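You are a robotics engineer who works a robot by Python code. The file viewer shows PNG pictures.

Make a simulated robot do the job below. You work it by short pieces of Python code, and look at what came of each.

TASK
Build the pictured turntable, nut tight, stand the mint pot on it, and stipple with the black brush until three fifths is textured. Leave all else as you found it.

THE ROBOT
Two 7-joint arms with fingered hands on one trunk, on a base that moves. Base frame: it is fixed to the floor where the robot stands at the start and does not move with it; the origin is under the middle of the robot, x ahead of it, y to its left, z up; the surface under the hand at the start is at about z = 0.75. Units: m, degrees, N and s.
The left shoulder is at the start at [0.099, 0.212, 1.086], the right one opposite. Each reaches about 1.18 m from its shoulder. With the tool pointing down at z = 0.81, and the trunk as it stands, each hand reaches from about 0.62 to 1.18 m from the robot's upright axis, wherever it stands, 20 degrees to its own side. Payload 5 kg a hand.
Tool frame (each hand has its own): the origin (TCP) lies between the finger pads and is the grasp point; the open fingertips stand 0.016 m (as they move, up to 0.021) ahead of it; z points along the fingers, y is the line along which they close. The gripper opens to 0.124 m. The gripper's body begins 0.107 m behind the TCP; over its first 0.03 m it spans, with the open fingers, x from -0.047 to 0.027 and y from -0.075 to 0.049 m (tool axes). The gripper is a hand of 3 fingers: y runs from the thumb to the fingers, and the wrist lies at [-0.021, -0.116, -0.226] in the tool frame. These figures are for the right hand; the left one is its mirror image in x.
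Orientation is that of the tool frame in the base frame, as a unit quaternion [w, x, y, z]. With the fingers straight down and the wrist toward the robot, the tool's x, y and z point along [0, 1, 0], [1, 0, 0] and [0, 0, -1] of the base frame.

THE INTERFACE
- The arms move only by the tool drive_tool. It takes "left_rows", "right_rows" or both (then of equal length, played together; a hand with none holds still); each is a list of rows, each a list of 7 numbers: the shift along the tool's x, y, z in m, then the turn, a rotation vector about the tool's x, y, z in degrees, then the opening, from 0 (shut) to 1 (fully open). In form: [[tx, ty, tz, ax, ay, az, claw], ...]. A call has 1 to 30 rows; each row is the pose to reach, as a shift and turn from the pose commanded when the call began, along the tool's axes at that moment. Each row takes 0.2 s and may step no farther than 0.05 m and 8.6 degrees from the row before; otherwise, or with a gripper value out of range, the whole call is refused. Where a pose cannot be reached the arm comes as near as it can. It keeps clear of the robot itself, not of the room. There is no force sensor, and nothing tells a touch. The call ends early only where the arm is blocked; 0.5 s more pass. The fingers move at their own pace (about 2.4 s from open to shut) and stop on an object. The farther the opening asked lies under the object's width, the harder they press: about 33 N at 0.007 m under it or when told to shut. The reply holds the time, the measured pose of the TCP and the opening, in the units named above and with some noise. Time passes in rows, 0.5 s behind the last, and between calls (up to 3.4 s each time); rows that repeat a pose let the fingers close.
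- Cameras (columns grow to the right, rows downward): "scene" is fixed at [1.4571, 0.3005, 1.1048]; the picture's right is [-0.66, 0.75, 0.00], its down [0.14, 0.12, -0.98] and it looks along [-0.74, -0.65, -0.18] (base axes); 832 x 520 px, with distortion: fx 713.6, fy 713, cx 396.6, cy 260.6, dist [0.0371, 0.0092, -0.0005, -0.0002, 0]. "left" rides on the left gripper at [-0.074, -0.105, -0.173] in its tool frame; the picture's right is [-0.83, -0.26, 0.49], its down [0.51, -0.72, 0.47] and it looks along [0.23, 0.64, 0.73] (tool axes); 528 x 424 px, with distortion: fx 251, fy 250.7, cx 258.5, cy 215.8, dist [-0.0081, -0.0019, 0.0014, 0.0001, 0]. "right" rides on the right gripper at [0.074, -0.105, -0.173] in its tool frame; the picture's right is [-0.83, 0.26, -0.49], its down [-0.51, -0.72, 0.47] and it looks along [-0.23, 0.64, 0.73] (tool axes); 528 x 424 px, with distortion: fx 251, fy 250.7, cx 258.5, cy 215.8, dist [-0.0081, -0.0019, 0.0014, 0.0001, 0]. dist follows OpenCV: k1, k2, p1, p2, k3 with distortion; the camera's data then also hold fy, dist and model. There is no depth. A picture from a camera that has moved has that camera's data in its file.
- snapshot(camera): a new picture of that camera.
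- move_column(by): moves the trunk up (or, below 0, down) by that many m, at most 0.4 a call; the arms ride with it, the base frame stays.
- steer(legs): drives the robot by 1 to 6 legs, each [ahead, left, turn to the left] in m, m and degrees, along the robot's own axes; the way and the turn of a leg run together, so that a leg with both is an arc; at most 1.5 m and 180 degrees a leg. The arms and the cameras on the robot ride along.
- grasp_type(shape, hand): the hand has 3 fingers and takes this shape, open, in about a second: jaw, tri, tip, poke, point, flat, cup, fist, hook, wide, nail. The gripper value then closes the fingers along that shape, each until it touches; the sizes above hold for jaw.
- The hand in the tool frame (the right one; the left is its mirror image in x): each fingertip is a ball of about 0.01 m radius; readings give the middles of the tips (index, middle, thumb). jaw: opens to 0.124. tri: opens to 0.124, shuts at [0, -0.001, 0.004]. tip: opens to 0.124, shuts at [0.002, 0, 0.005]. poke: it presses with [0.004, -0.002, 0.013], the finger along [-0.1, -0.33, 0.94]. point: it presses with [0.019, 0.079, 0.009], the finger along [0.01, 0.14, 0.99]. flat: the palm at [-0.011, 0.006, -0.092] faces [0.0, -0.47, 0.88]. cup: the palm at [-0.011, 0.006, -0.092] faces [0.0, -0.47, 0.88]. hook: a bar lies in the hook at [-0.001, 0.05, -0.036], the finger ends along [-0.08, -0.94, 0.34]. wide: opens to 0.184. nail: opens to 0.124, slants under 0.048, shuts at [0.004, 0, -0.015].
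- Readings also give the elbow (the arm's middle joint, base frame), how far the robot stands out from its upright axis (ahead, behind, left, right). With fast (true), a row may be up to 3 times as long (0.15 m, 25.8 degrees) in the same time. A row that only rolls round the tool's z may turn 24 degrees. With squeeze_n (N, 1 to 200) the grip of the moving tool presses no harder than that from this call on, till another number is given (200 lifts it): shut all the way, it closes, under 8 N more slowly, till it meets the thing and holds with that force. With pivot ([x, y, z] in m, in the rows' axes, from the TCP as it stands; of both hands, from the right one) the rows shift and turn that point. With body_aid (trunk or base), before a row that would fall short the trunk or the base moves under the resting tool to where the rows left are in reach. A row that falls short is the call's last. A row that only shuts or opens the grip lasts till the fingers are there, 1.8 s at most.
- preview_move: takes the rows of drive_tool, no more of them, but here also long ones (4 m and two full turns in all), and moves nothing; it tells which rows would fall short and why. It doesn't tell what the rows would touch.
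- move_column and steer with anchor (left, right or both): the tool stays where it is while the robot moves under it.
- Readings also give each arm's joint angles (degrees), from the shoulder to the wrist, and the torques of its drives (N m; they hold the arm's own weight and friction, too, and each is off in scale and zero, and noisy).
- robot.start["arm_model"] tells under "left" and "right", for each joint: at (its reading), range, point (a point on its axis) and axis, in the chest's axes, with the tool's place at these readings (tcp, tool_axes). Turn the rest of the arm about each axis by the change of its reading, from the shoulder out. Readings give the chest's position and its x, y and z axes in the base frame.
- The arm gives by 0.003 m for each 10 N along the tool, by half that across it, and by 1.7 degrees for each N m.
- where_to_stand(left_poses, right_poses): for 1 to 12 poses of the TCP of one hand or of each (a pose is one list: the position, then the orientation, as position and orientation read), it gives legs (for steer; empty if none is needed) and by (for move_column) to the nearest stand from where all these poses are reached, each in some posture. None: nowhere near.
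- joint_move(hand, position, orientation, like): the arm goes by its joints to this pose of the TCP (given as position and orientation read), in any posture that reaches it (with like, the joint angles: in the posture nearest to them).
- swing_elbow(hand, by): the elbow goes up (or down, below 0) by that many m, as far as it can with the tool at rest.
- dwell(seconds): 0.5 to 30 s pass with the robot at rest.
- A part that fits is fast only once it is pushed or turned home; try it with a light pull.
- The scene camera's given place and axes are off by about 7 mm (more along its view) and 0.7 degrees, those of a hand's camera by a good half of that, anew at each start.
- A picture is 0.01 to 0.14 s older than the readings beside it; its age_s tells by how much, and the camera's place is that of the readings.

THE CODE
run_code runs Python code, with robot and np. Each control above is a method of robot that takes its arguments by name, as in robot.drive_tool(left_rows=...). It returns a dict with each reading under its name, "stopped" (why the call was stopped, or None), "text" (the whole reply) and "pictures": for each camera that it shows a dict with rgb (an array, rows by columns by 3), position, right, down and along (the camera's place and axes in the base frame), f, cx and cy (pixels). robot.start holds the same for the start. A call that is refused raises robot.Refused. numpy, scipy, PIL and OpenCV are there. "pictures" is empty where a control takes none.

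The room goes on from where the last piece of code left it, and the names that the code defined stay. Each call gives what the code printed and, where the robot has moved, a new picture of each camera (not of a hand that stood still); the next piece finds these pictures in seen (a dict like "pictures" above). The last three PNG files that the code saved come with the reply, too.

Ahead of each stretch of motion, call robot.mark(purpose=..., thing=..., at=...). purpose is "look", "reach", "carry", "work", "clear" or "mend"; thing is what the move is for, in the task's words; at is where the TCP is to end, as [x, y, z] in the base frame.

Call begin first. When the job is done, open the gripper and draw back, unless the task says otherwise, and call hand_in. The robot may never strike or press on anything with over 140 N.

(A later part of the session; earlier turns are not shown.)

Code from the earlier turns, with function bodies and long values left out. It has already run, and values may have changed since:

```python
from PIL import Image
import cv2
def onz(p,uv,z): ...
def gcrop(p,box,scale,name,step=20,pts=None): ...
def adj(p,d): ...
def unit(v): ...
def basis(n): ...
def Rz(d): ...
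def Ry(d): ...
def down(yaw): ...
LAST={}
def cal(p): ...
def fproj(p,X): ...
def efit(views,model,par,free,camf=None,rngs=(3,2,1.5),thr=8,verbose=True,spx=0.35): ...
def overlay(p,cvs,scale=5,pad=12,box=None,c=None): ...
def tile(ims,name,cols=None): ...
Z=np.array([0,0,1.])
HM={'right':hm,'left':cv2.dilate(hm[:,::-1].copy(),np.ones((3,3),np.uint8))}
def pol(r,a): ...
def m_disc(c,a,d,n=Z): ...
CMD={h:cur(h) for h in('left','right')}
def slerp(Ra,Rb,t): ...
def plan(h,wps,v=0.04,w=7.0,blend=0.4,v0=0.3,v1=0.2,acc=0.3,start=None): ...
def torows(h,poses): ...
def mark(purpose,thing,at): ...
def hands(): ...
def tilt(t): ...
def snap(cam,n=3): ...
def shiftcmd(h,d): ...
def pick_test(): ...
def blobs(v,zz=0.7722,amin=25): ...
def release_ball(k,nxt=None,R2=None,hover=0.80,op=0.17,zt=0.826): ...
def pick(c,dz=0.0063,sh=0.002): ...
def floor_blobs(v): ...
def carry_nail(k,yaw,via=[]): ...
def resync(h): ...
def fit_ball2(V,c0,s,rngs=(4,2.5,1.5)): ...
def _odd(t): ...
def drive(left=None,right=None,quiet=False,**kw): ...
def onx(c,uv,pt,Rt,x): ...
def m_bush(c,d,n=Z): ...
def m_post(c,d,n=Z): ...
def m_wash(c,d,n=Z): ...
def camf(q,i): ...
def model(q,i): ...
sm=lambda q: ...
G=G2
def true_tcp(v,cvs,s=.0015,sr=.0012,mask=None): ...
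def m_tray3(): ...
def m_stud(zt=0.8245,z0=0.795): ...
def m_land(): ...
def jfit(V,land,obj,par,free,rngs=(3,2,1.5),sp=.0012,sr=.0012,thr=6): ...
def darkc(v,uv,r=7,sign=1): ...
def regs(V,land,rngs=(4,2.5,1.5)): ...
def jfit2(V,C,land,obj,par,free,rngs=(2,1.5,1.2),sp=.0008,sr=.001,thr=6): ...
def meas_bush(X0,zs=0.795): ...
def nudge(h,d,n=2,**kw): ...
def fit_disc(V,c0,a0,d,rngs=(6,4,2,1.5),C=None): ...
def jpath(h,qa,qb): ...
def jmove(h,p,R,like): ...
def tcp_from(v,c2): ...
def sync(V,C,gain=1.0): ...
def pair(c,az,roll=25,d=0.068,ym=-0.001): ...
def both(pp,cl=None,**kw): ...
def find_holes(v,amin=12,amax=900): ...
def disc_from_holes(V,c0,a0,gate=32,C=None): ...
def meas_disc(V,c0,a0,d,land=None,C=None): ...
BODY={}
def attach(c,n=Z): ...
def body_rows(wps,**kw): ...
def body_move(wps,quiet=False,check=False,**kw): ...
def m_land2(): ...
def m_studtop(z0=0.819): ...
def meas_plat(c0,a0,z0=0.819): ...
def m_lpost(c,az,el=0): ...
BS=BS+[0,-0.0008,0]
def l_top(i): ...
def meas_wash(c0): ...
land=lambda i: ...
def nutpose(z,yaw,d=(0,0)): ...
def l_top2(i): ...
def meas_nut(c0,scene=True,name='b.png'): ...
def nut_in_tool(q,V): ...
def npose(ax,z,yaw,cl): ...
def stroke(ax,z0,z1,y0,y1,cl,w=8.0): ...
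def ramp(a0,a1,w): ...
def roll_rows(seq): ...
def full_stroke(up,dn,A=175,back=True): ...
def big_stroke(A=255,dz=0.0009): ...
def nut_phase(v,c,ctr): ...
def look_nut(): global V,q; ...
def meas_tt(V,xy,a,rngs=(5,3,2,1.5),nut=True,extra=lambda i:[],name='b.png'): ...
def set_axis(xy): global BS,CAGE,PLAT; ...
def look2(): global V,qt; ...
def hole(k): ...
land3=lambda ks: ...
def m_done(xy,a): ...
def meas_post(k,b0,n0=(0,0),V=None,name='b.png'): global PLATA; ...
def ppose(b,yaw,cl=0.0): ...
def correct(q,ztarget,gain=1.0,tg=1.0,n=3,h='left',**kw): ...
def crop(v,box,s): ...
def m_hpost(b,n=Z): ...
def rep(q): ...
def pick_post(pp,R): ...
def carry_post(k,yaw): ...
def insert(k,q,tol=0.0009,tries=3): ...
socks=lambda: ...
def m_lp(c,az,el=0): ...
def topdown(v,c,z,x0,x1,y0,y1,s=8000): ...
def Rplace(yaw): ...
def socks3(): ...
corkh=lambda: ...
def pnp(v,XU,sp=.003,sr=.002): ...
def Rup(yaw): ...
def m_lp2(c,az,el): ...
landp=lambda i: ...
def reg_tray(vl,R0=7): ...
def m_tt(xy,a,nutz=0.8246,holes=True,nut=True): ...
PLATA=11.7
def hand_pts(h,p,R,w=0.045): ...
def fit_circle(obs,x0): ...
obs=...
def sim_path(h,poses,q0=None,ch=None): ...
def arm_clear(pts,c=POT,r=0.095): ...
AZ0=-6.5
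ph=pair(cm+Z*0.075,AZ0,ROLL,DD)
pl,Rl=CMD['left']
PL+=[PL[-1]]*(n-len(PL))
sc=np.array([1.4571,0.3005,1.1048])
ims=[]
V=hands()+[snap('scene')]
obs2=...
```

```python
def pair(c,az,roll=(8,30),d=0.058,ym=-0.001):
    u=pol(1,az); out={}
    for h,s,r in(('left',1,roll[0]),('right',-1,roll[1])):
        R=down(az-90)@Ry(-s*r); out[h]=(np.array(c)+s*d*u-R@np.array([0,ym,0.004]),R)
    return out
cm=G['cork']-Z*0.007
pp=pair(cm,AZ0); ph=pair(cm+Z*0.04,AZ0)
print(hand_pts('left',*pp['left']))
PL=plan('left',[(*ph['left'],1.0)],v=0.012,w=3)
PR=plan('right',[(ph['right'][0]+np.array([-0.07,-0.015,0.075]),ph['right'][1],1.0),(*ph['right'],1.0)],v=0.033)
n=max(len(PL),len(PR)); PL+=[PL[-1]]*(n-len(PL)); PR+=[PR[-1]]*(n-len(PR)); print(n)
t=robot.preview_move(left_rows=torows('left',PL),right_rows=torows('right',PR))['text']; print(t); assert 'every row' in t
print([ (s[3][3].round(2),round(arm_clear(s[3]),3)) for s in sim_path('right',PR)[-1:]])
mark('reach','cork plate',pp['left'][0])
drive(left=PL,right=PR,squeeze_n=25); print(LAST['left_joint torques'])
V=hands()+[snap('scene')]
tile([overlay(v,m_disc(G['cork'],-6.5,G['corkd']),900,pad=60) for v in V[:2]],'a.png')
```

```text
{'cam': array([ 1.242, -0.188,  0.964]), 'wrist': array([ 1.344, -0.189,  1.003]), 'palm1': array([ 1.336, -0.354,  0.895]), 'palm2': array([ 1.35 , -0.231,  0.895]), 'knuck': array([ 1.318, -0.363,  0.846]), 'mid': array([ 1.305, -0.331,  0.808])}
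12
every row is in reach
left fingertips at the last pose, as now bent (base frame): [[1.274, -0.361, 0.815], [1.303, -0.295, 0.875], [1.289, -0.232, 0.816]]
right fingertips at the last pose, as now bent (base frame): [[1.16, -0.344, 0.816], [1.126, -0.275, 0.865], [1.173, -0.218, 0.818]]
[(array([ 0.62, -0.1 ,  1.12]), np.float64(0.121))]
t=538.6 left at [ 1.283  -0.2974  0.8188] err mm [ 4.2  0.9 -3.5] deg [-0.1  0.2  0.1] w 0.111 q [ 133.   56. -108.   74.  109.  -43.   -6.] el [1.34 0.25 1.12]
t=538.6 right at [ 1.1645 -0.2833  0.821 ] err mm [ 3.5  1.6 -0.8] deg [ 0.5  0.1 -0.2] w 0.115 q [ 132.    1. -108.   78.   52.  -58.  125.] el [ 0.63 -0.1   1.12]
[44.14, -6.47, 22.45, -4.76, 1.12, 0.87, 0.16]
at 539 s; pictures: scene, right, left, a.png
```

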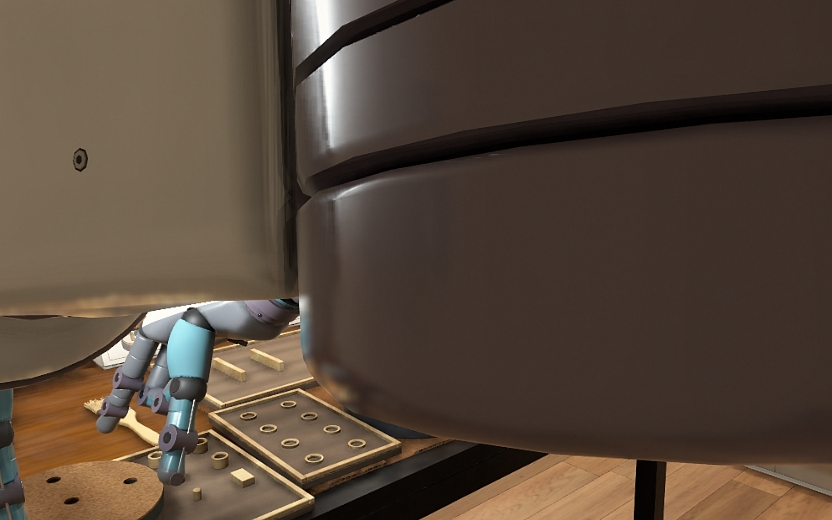

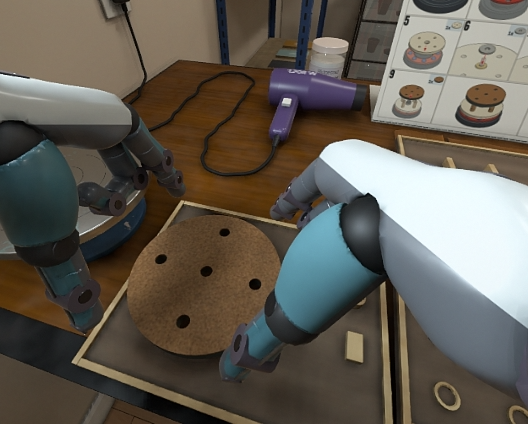

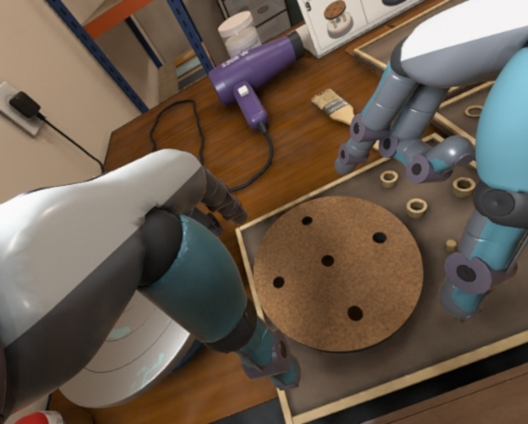

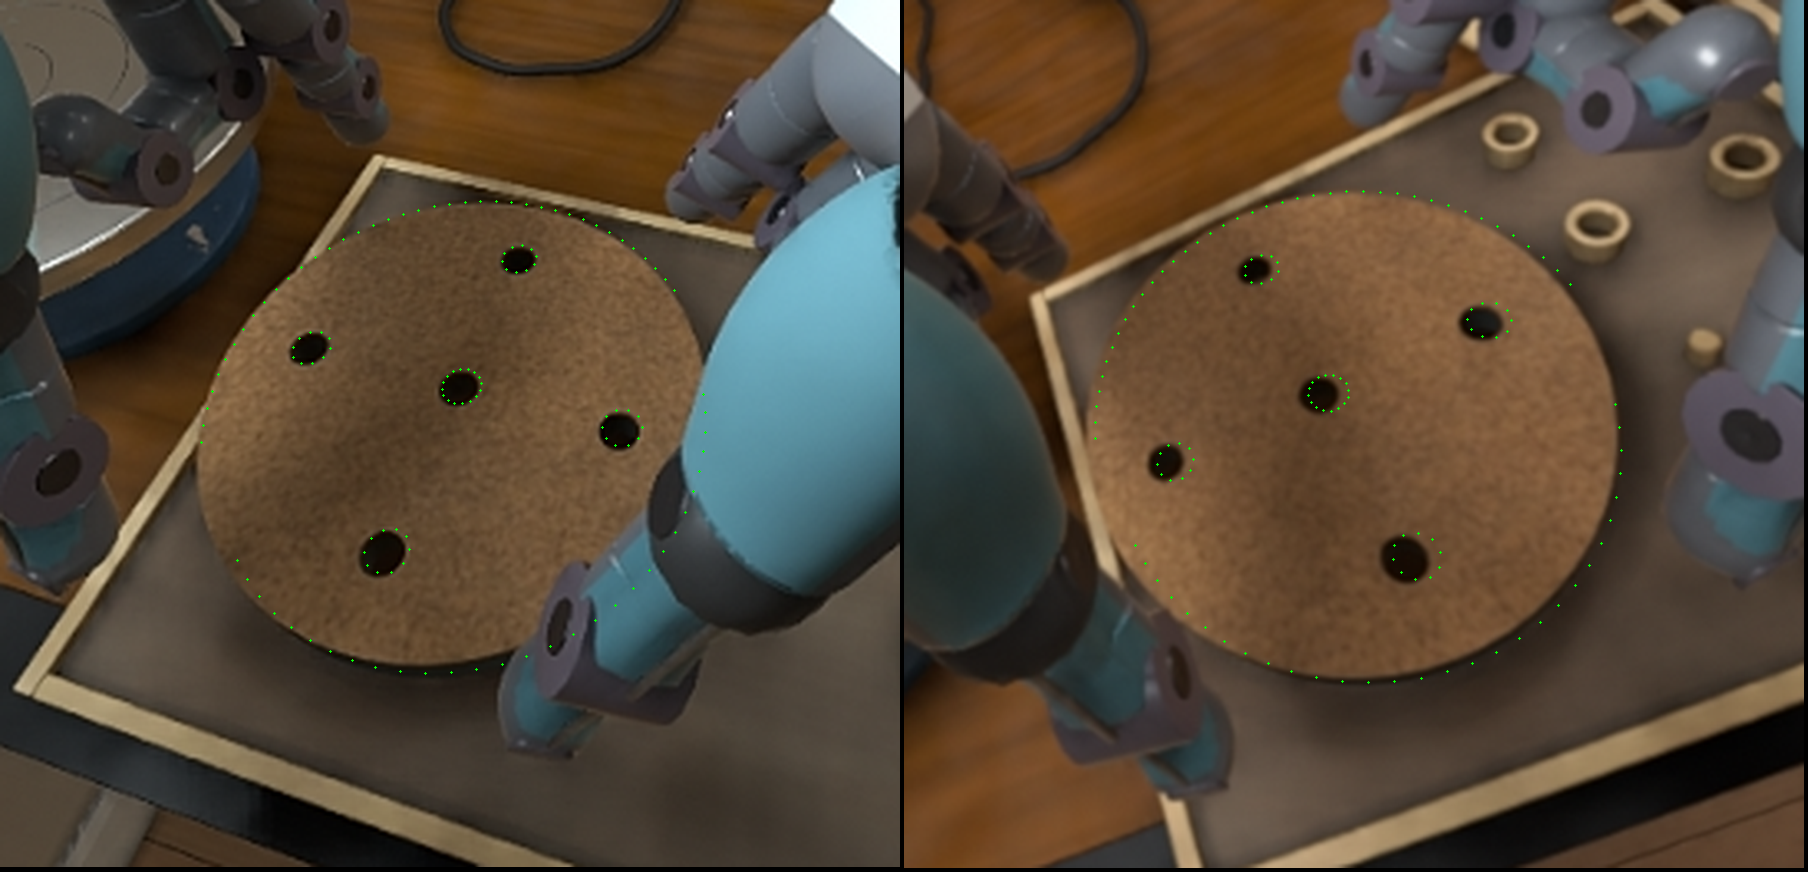

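```python
def m_cork(c,a,n=Z):
    e1,e2,n=basis(n); d=G['corkd']
    return [('c',np.array(c),n,d[0],(75,285),50),('c',np.array(c),n,d[1],'all',16)]+[('c',c+d[2]*(e1*np.cos(np.radians(a+90*k))+e2*np.sin(np.radians(a+90*k))),n,d[3],'all',12) for k in range(4)]
V=V[:2]; V[0]['mask']=HM['right']; V[1]['mask']=HM['left']
q=jfit2(V,[cal(v) for v in V],lambda i:m_cork(G['cork'],-6.5)+socks3(),lambda q,i:[],{},{},rngs=(4,3,2,1.5),sp=.002,sr=.001)
sync(V,q['_cams'])
t0={h:np.array(LAST[h+'_joint torques']) for h in CMD}
drive(**both(pp,1.0,v=0.012)); print({h:(np.array(LAST[h+'_joint torques'])-t0[h]).round(1) for h in CMD})
V=hands(); V[0]['mask']=HM['right']; V[1]['mask']=HM['left']
q=jfit2(V,[cal(v) for v in V],lambda i:m_cork(G['cork'],-6.5)+socks3(),lambda q,i:[],{},{},rngs=(4,3,2,1.5),sp=.002,sr=.001)
for v,c in zip(V,q['_cams']):
    h=v['cam']; X,Rt=tcp_from(v,c); tips=np.array(LAST[h+'_fingertips'])[[0,2]]@Rt.T+X; print(h,'true-cmd',((X-CMD[h][0])*1000).round(1),'r',np.linalg.norm((tips-G['cork'])[:,:2],axis=1),'z',tips[:,2])
tile([overlay(v,m_cork(G['cork'],-6.5),900,pad=70,c=c) for v,c in zip(V,q['_cams'])],'a.png')
```

```text
fit: [('right', 113, 186, 0.15), ('left', 178, 186, 0.26)]
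right true-cmd [ 2.1  1.9 -1.5] [ 0.39  0.14 -0.12]
left true-cmd [ 3.3 -0.2 -2.4] [-0.08  0.08  0.17]
t=542.6 left at [ 1.2795 -0.2975  0.7817] err mm [ 0.7  0.8 -0.6] deg [-0.2  0.2  0.1] w 0.111 q [ 130.   56. -107.   73.  108.  -40.   -6.] el [1.34 0.25 1.1 ]
t=542.6 right at [ 1.1618 -0.2878  0.7826] err mm [ 0.8 -2.9  0.8] deg [ 0.3  0.2 -0.2] w 0.115 q [ 129.    1. -109.   77.   49.  -56.  126.] el [ 0.63 -0.1   1.1 ]
{'left': array([-0. ,  2.6,  0.2,  0.8, -0.1,  0. , -0.1]), 'right': array([-1.8, -1.7, -0.6,  0.2,  0.1,  0.1,  0. ])}
fit: [('right', 110, 186, 0.18), ('left', 126, 186, 0.21)]
right true-cmd [-0.7 -2.   0.4] r [0.0923 0.0911] z [0.7788 0.7808]
left true-cmd [ 0.6 -0.4  0.2] r [0.0935 0.0923] z [0.7785 0.7807]
at 543 s; pictures: scene, right, left, a.png
```

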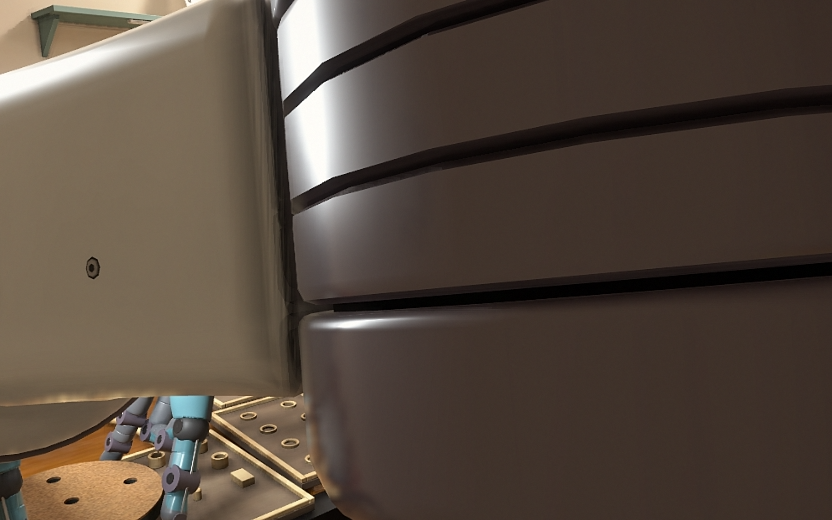

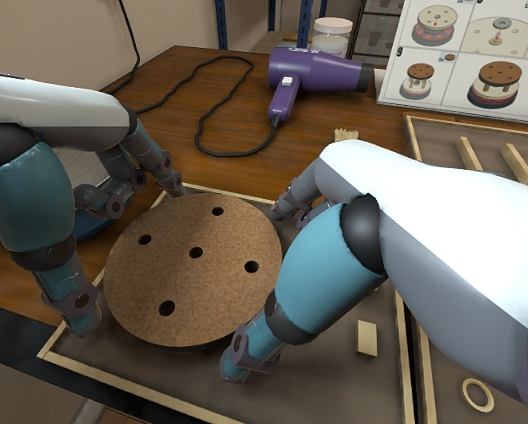

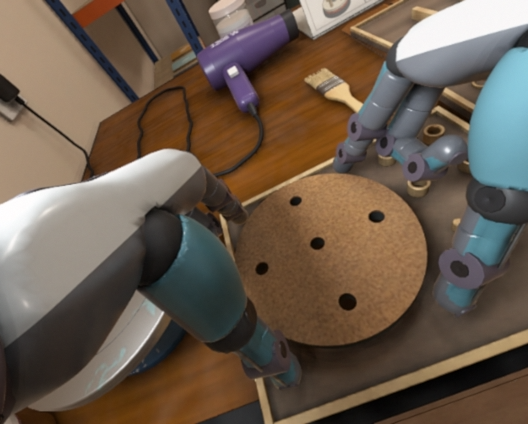

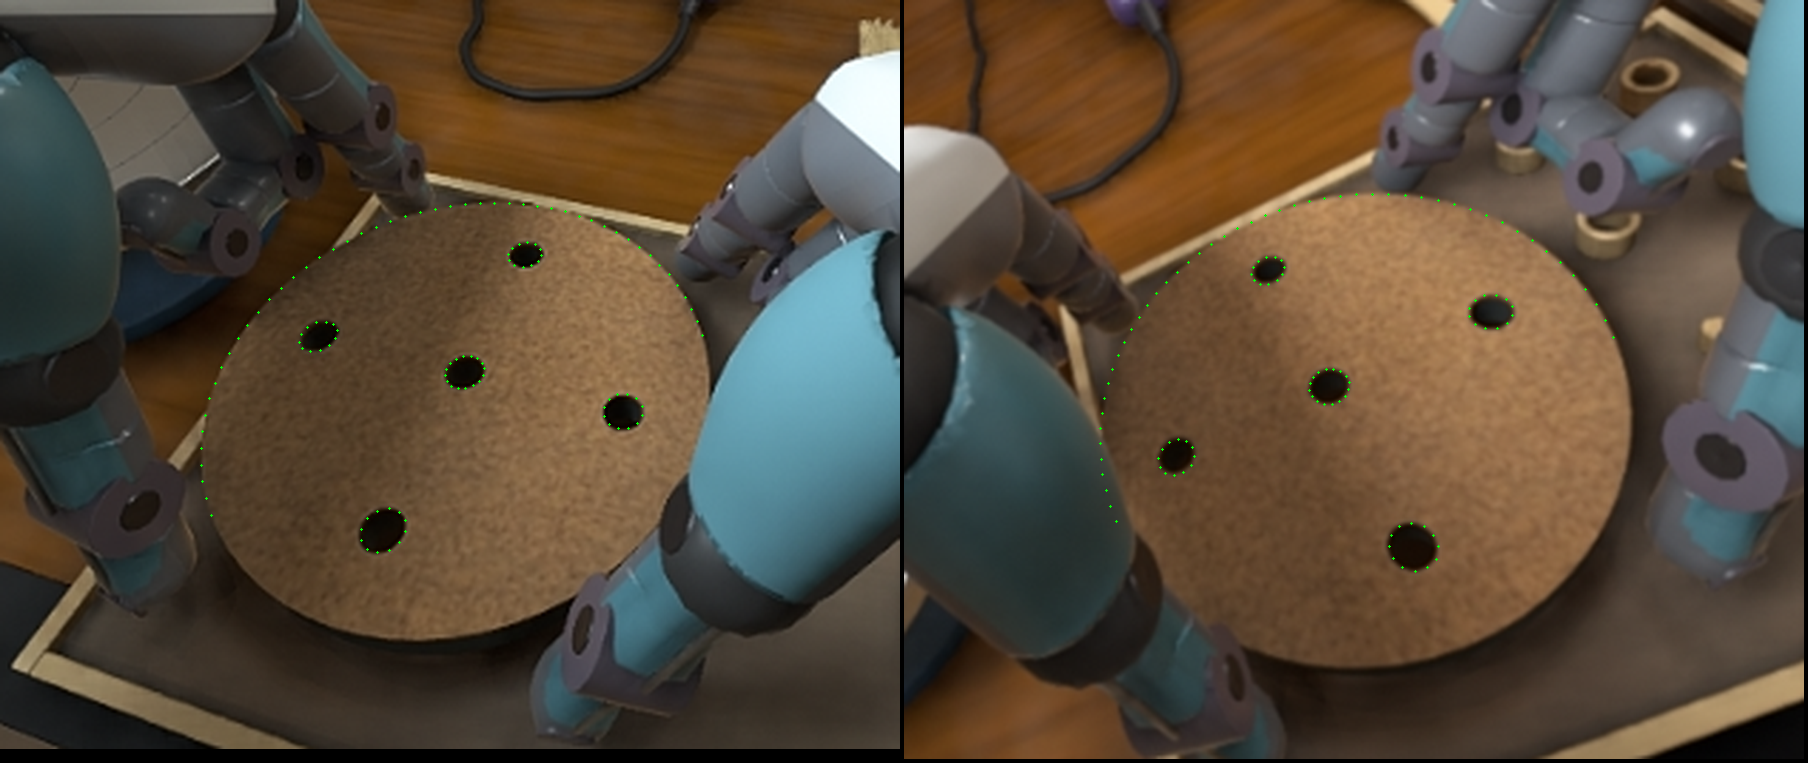

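```python
sync(V,q['_cams'],gain=0.6)
p1={h:(pp[h][0]-Z*0.001,pp[h][1]) for h in pp}
drive(**{h:[(*p1[h],0.93),(*p1[h],0.68)] for h in p1},squeeze_n=10)
def tipinfo(V,C,c):
    for v,c_ in zip(V,C):
        h=v['cam']; X,Rt=tcp_from(v,c_); tips=np.array(LAST[h+'_fingertips'])[[0,2]]@Rt.T+X; print(h,'true-cmd',((X-CMD[h][0])*1000).round(1),'r',np.linalg.norm((tips-c)[:,:2],axis=1),'z rel top',tips[:,2]-c[2],LAST[h+'_width'])
def meas_cork(c0,a0,land,rngs=(4,3,2,1.5),scene=False,name='a.png'):
    V=hands(); V[0]['mask']=HM['right']; V[1]['mask']=HM['left']
    q=jfit2(V,[cal(v) for v in V],land,lambda q,i:m_cork(q['c'],q['a'][0],tilt(q['t'])),dict(c=c0,a=[a0],t=[0,0]),dict(c=.003,a=2,t=.03),rngs=rngs,sp=.0015,sr=.001)
    print('cork',q['c'],q['a'].round(1),'tilt',np.degrees(q['t']).round(1)); tipinfo(V,q['_cams'],q['c']); q['V']=V
    if name: tile([overlay(v,m_cork(q['c'],q['a'][0],tilt(q['t']))+land(i),900,pad=30,c=c) for i,(v,c) in enumerate(zip(V,q['_cams']))],name)
    return q
attach(G['cork'])
mark('carry','cork plate',BS+Z*0.855)
body_move([(G['cork']+Z*0.022,np.eye(3))],v=0.008)
q=meas_cork(G['cork']+Z*0.021,-6.5,lambda i:socks3())
```

```text
right true-cmd [-0.7 -2.   0.4] [ 0.39  0.07 -0.18]
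left true-cmd [ 0.6 -0.4  0.2] [-0.14  0.1   0.08]
t=546.2 left at [ 1.2815 -0.2975  0.7813] err mm [2.7 0.8 0. ] deg [-0.1  0.   0.2] w 0.1069 q [ 130.   56. -107.   74.  108.  -40.   -6.] el [1.34 0.25 1.1 ]
t=546.2 right at [ 1.1605 -0.2851  0.7819] err mm [-0.5 -0.2  1.1] deg [ 0.3  0.2 -0.1] w 0.1014 q [ 129.    1. -109.   77.   49.  -56.  126.] el [ 0.63 -0.1   1.1 ]
t=547.9 left at [ 1.2817 -0.2969  0.8043] err mm [2.9 1.4 1. ] deg [-0.2 -0.1  0.3] w 0.0939 q [ 132.   56. -108.   74.  108.  -42.   -5.] el [1.34 0.25 1.11]
t=547.9 right at [ 1.1599 -0.2867  0.8025] err mm [-1.1 -1.8 -0.3] deg [0.4 0.2 0.2] w 0.0962 q [ 130.    1. -109.   78.   51.  -56.  125.] el [ 0.62 -0.1   1.11]
fit: [('right', 79, 186, 0.13), ('left', 134, 186, 0.2)]
cork [ 1.2196 -0.2896  0.8075] [-4.1] tilt [-1.7  0.3]
right true-cmd [-2.2 -1.3 -0.7] r [0.0807 0.082 ] z rel top [-0.0112 -0.0106] 0.0962
left true-cmd [ 2.8 -0.4  1.1] r [0.0815 0.083 ] z rel top [-0.0076 -0.009 ] 0.0939
at 548 s; pictures: scene, right, left, a.png
```

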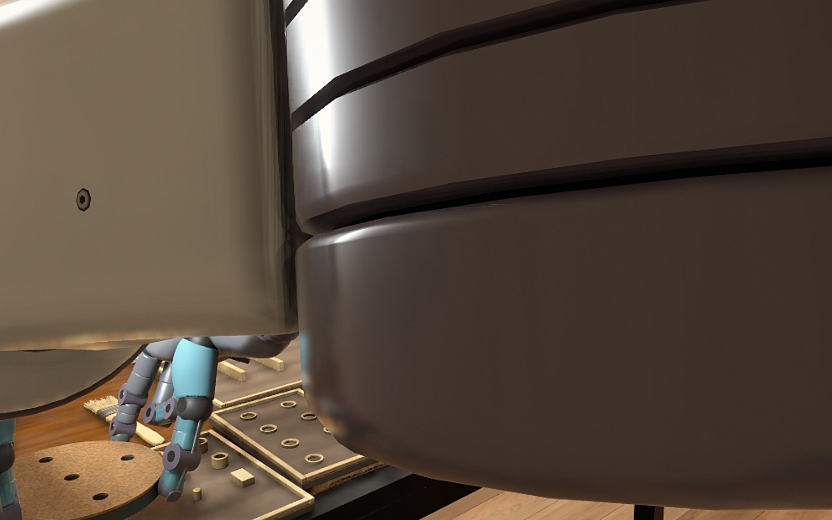

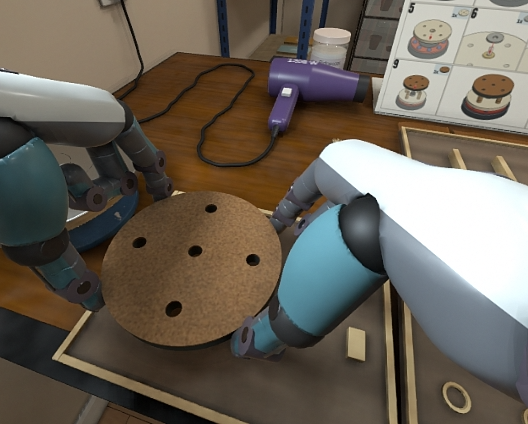

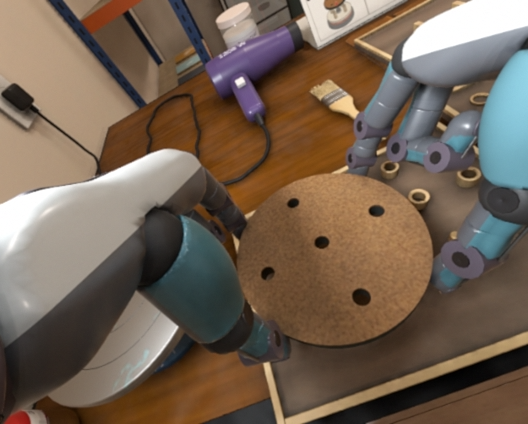

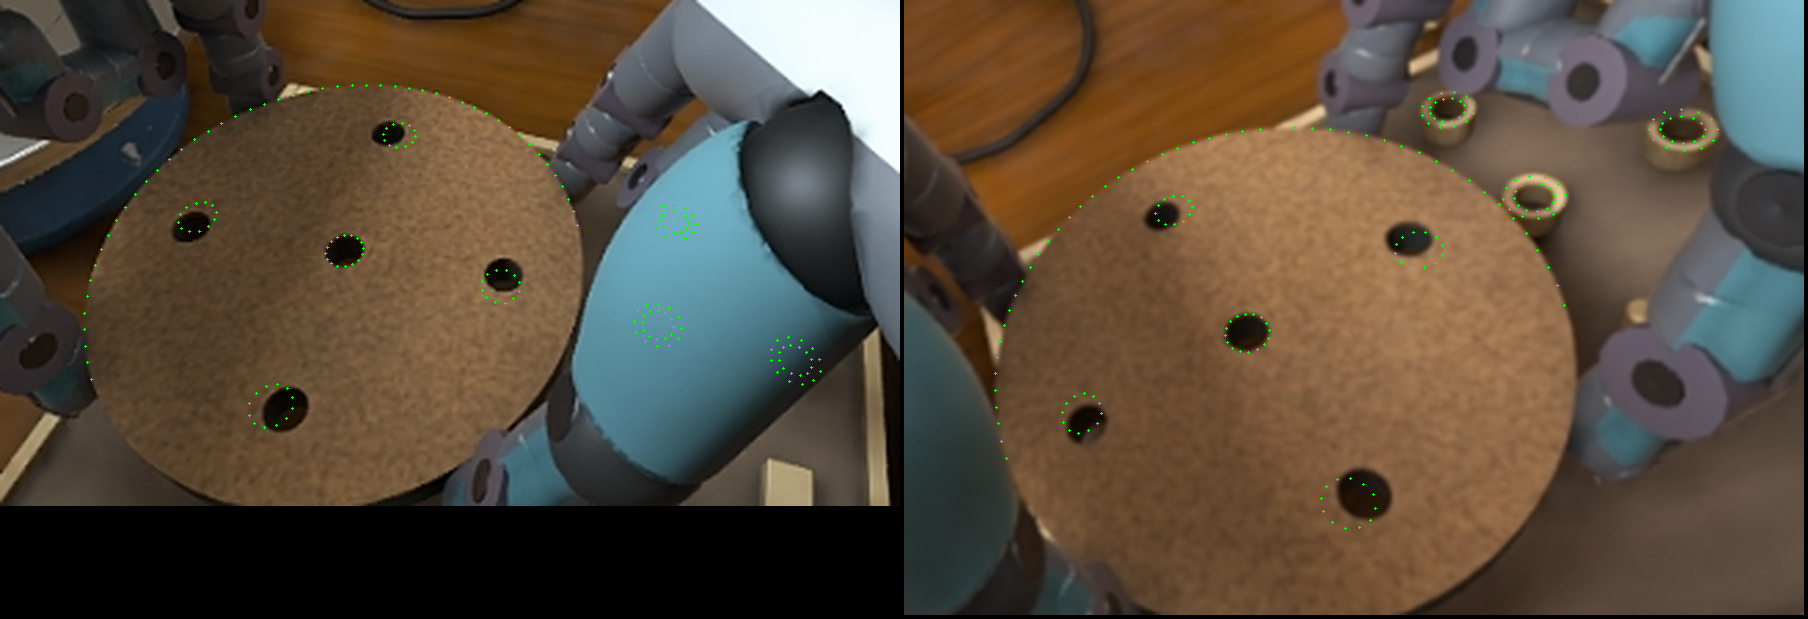

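```python
q=meas_cork(q['c'],0.0,lambda i:socks3())
cq=q['c'].copy(); aq=q['a'][0]; nq=tilt(q['t'])
attach(cq,nq); Rb0=BODY['pose'][1]
tgtc=BS+Z*(0.8556+0.0136+0.014); Rt_=Rz(PLATA-aq)
wps=[(cq+np.array([-0.02,0,0.09]),slerp(Rb0,Rt_,0.3)),(tgtc+np.array([0.10,-0.01,0.02]),Rt_),(tgtc,Rt_)]
rows,last=body_rows(wps,v=0.025); print(len(rows['left']))
sp=sim_path('right',rows['right']); print([(s[3][3].round(2),round(arm_clear(s[3]),3)) for s in sp[::6]+sp[-1:]])
print(hand_pts('right',*rows['right'][-1][:2]))
print(robot.preview_move(**{h+'_rows':torows(h,rows[h]) for h in rows})['text'])
```

```text
fit: [('right', 113, 186, 0.12), ('left', 166, 186, 0.16)]
cork [ 1.2197 -0.2897  0.8075] [0.5] tilt [-1.7  0.3]
right true-cmd [-2.  -1.5 -0.9] r [0.0807 0.0819] z rel top [-0.0114 -0.0108] 0.0962
left true-cmd [ 2.9 -0.3  1.3] r [0.0814 0.0831] z rel top [-0.0074 -0.0089] 0.0939
22
[(array([ 0.62, -0.1 ,  1.12]), np.float64(0.115)), (array([ 0.53, -0.11,  1.18]), np.float64(0.158)), (array([ 0.38, -0.09,  1.19]), np.float64(0.134)), (array([ 0.25, -0.04,  1.18]), np.float64(0.093)), (array([ 0.22, -0.02,  1.17]), np.float64(0.079))]
{'cam': array([ 0.74 , -0.149,  1.068]), 'wrist': array([ 0.631, -0.146,  1.069]), 'palm1': array([ 0.67 , -0.308,  0.964]), 'palm2': array([ 0.661, -0.184,  0.964]), 'knuck': array([ 0.703, -0.317,  0.924]), 'mid': array([ 0.73 , -0.284,  0.894])}
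every row is in reach
left fingertips at the last pose, as now bent (base frame): [[0.886, -0.291, 0.873], [0.906, -0.236, 0.946], [0.879, -0.185, 0.873]]
right fingertips at the last pose, as now bent (base frame): [[0.771, -0.304, 0.877], [0.722, -0.254, 0.94], [0.76, -0.195, 0.877]]
at 548 s; pictures: scene, a.png
```

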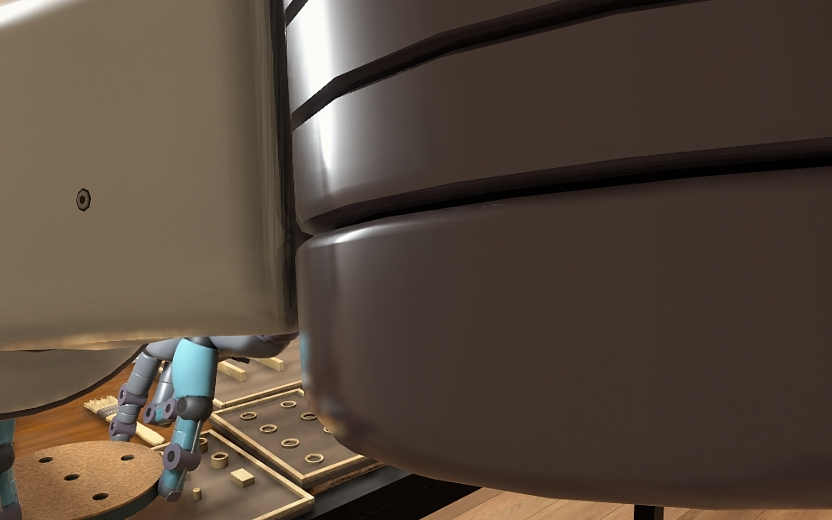

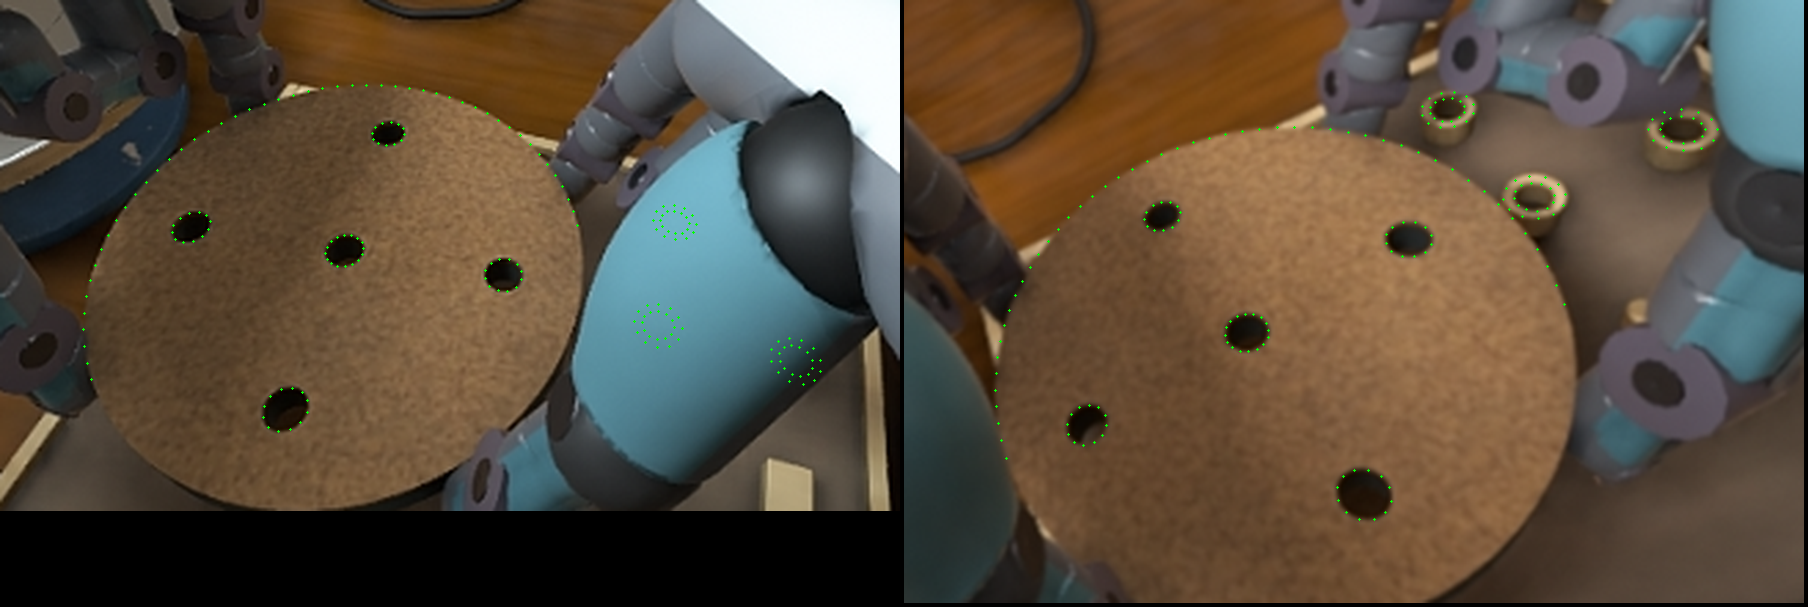

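```python
c1=tgtc+np.array([0.15,-0.012,0.025])
body_move([(cq+np.array([-0.02,0,0.09]),slerp(Rb0,Rt_,0.3)),(c1,Rt_)],v=0.025)
V=hands()+[snap('scene')]; V[0]['mask']=HM['right']; V[1]['mask']=HM['left']
Image.fromarray(np.hstack([V[0]['rgb'],V[1]['rgb']])).resize((1848,742),Image.LANCZOS).save('a.png')
```

```text
t=551.6 left at [ 1.037  -0.255   0.9015] err mm [ 4.3 -0.1 -0.7] deg [-0.  -0.1  0.3] w 0.0885 q [ 148.   52. -115.  106.   77.  -48.   56.] el [1.32 0.23 1.19]
t=551.6 right at [ 0.9139 -0.2646  0.9061] err mm [-0.7 -0.8  0.9] deg [ 0.3  0.4 -0. ] w 0.0974 q [ 142.   33. -109.  109.   57.  -51.  110.] el [ 0.36 -0.08  1.2 ]
at 552 s; pictures: scene, right, left, a.png
```

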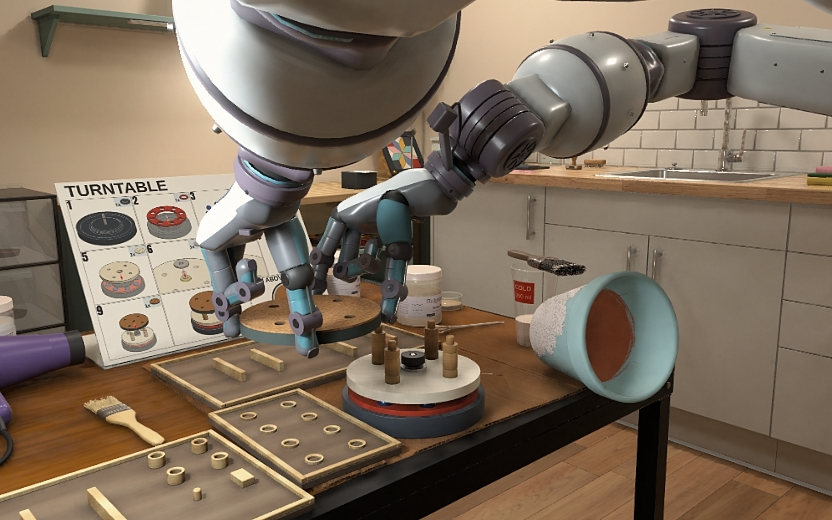

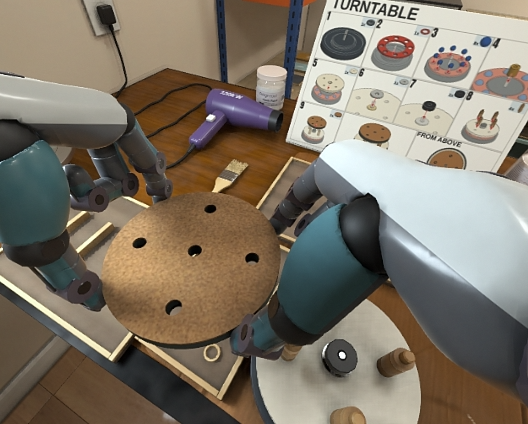

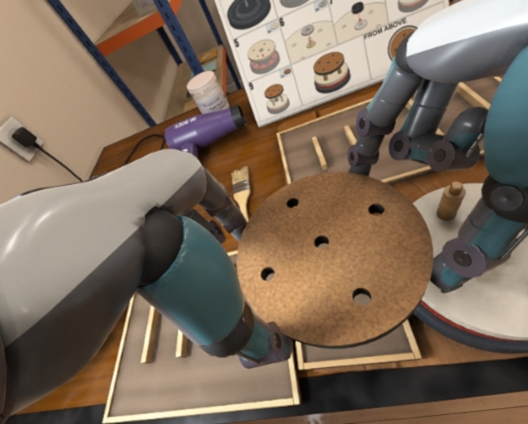

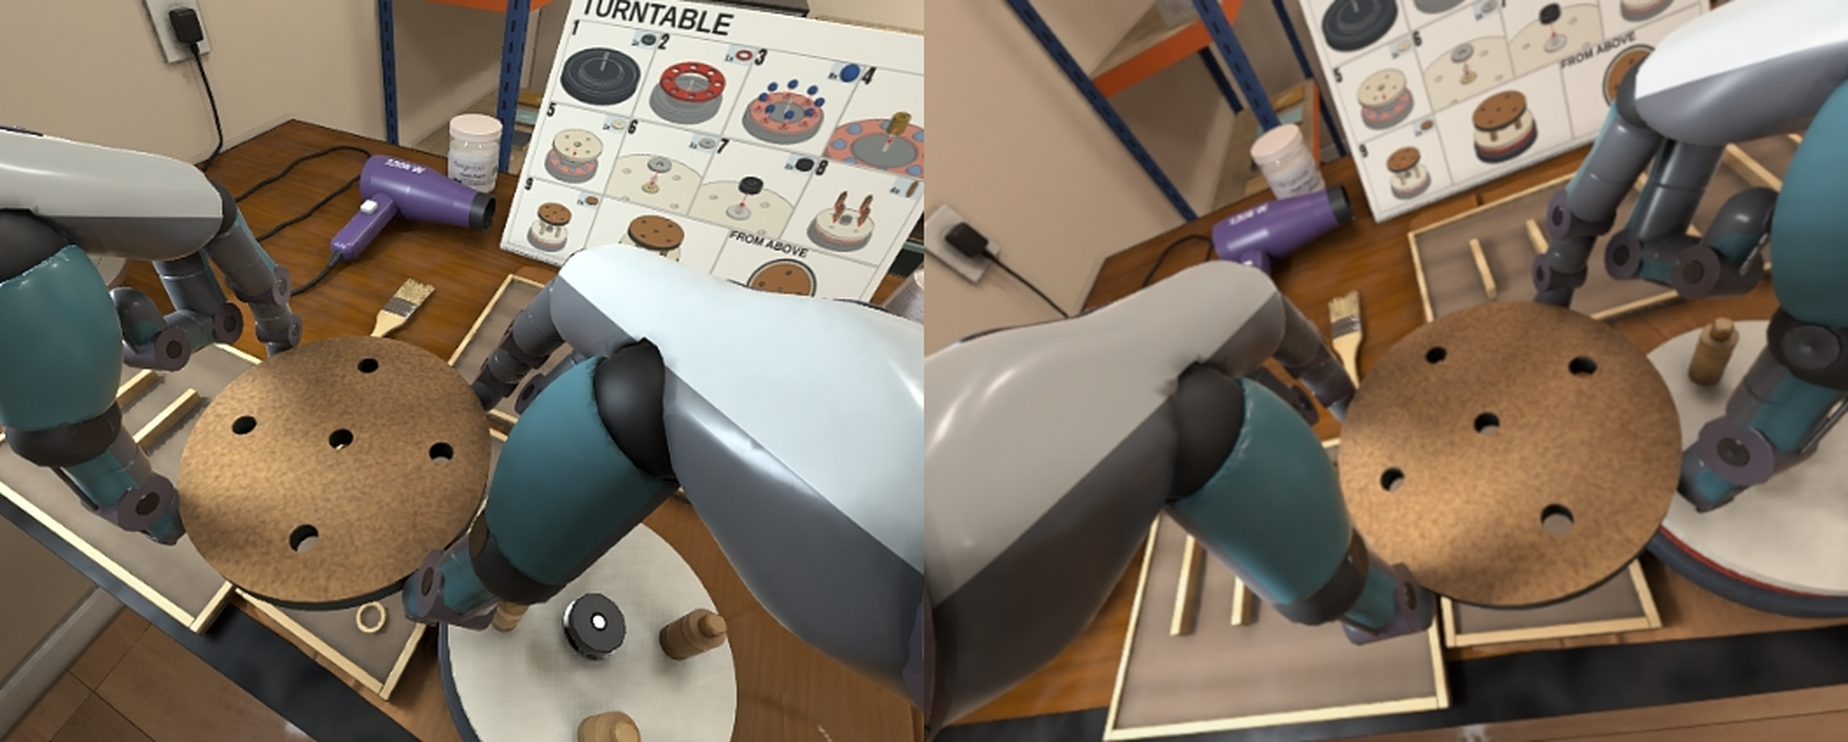

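```python
def m_cork2(c,a,n,scene):
    n=unit(n)
    return m_cork(c,a,n)+([('c',np.array(c)-n*0.0136,n,0.074,'near',30),('c',np.array(c),n,0.074,(-70,70),24)] if scene else [])
def meas_both(c0,a0,t0=(0,0),V=None,rngs=(4,3,2,1.5),name='a.png',fix=False):
    global PLATA
    if V is None: V=hands()+[snap('scene')]; V[0]['mask']=HM['right']; V[1]['mask']=HM['left']
    C=[cal(v) for v in V]; sg=np.array([[.0012]*3+[.001]*3 if v['cam']!='scene' else [.0003]*6 for v in V])
    def occl(cv,q,i):
        return cv
    q=efit(V,lambda q,i:m_tt(q['xy'],q['a'][0])+m_cork2(q['c'],q['ca'][0],tilt(q['t']),V[i]['cam']=='scene'),dict(xy=BS[:2],a=[PLATA],c=c0,ca=[a0],t=t0,dv=np.zeros((len(V),6))),dict(xy=.0006,a=0.3 if fix else 1.5,c=.003,ca=2,t=.02,dv=sg),camf=lambda q,i:adj(C[i],q['dv'][i]),rngs=rngs,thr=6)
    n=tilt(q['t']); q['e']=q['c']-n*0.0136-np.r_[q['xy'],0.8456]; q['da']=q['ca'][0]-q['a'][0]; q['V']=V
    print('axis',q['xy'],'a',q['a'].round(1),'| cork',q['c'],'bottom-seat',(q['e']*1000).round(1),'dangle',round(q['da'],1),'tilt',np.degrees(q['t']).round(1)); tipinfo(V[:2],q['_cams'][:2],q['c'])
    if name: tile([overlay(v,m_tt(q['xy'],q['a'][0])+m_cork2(q['c'],q['ca'][0],n,v['cam']=='scene'),640,pad=8,c=c) for v,c in zip(V,q['_cams'])],name)
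    return q
x=disc_from_holes(V[:2],c1,PLATA); 
q=meas_both(x[:3],x[3],x[4:],V=V)
```

```text
holes [2, 4] [ 0.9763 -0.2587  0.9079] 11.3 [ 0.8 -7. ] 2.8
fit: [('right', 286, 488, 0.2), ('left', 220, 488, 0.25), ('scene', 484, 542, 0.21)]
axis [ 0.8233 -0.2453] a [11.9] | cork [ 0.9755 -0.2573  0.9077] bottom-seat [152.  -11.8  48.5] dangle -0.4 tilt [ 0.9 -0.7]
right true-cmd [-0.8 -0.5  0.2] r [0.0808 0.0827] z rel top [-0.0085 -0.0075] 0.0974
left true-cmd [ 5.  -0.3 -1.2] r [0.0817 0.0832] z rel top [-0.0117 -0.0106] 0.0885
at 552 s; pictures: a.png
```

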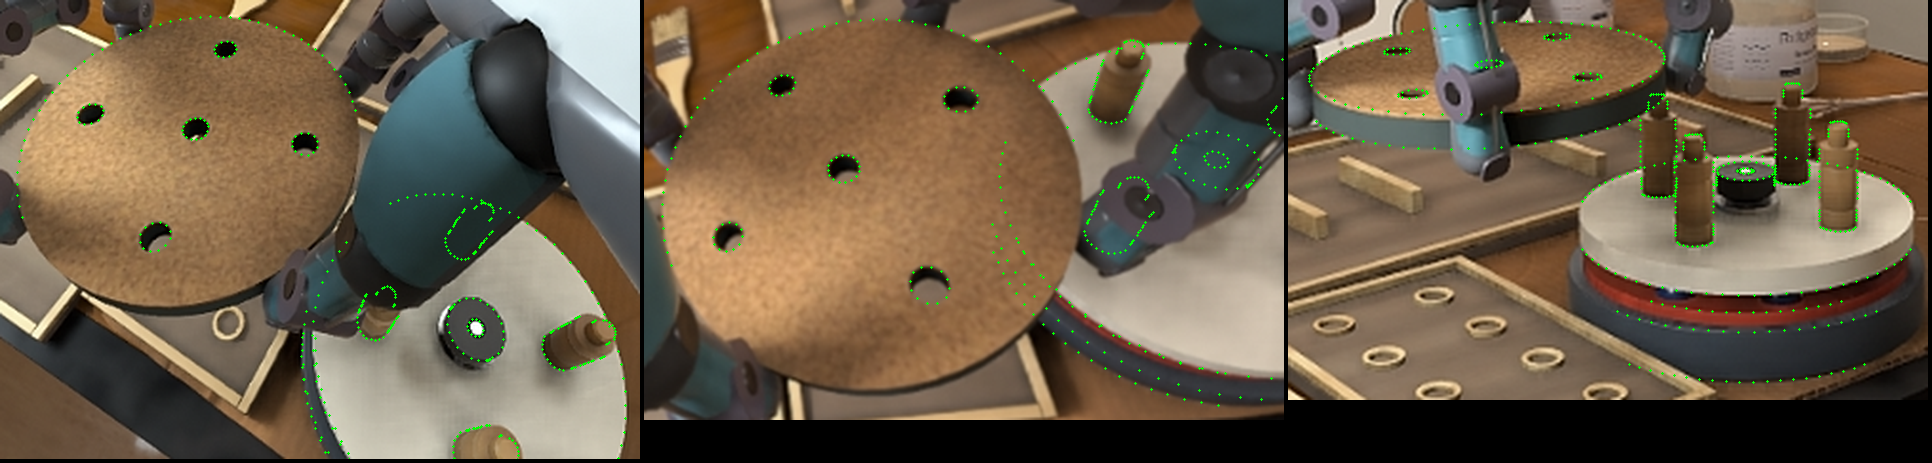

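```python
set_axis(q['xy']); PLATA=q['a'][0]
def cork_to(q,h,via=None,v=0.02,gain=1.0,tg=1.0):
    n=tilt(q['t']); attach(q['c'],n); Rb0=BODY['pose'][1]
    Rt_=Rz(-q['da']*gain)@slerp(Rb0,np.eye(3),tg); c=q['c']+np.r_[-q['e'][:2]*gain,h-q['e'][2]]
    body_move(([(c+via,Rt_)] if via is not None else [])+[(c,Rt_)],v=v,quiet=True); return c
c=cork_to(q,0.018,via=np.array([0.02,0,0.022]))
q=meas_both(c,PLATA)
```

```text
fit: [('right', 286, 488, 0.28), ('left', 225, 488, 0.29), ('scene', 468, 542, 0.2)]
axis [ 0.8233 -0.2452] a [11.8] | cork [ 0.8227 -0.2469  0.8801] bottom-seat [-0.6 -1.7 20.9] dangle 0.7 tilt [0.2 0.2]
right true-cmd [-1.7 -2.4  3.5] r [0.0812 0.0826] z rel top [-0.0083 -0.0088] 0.0971
left true-cmd [ 4.6 -0.8  2. ] r [0.0818 0.0823] z rel top [-0.0098 -0.0104] 0.0884
at 554 s; pictures: scene, right, left, a.png
```

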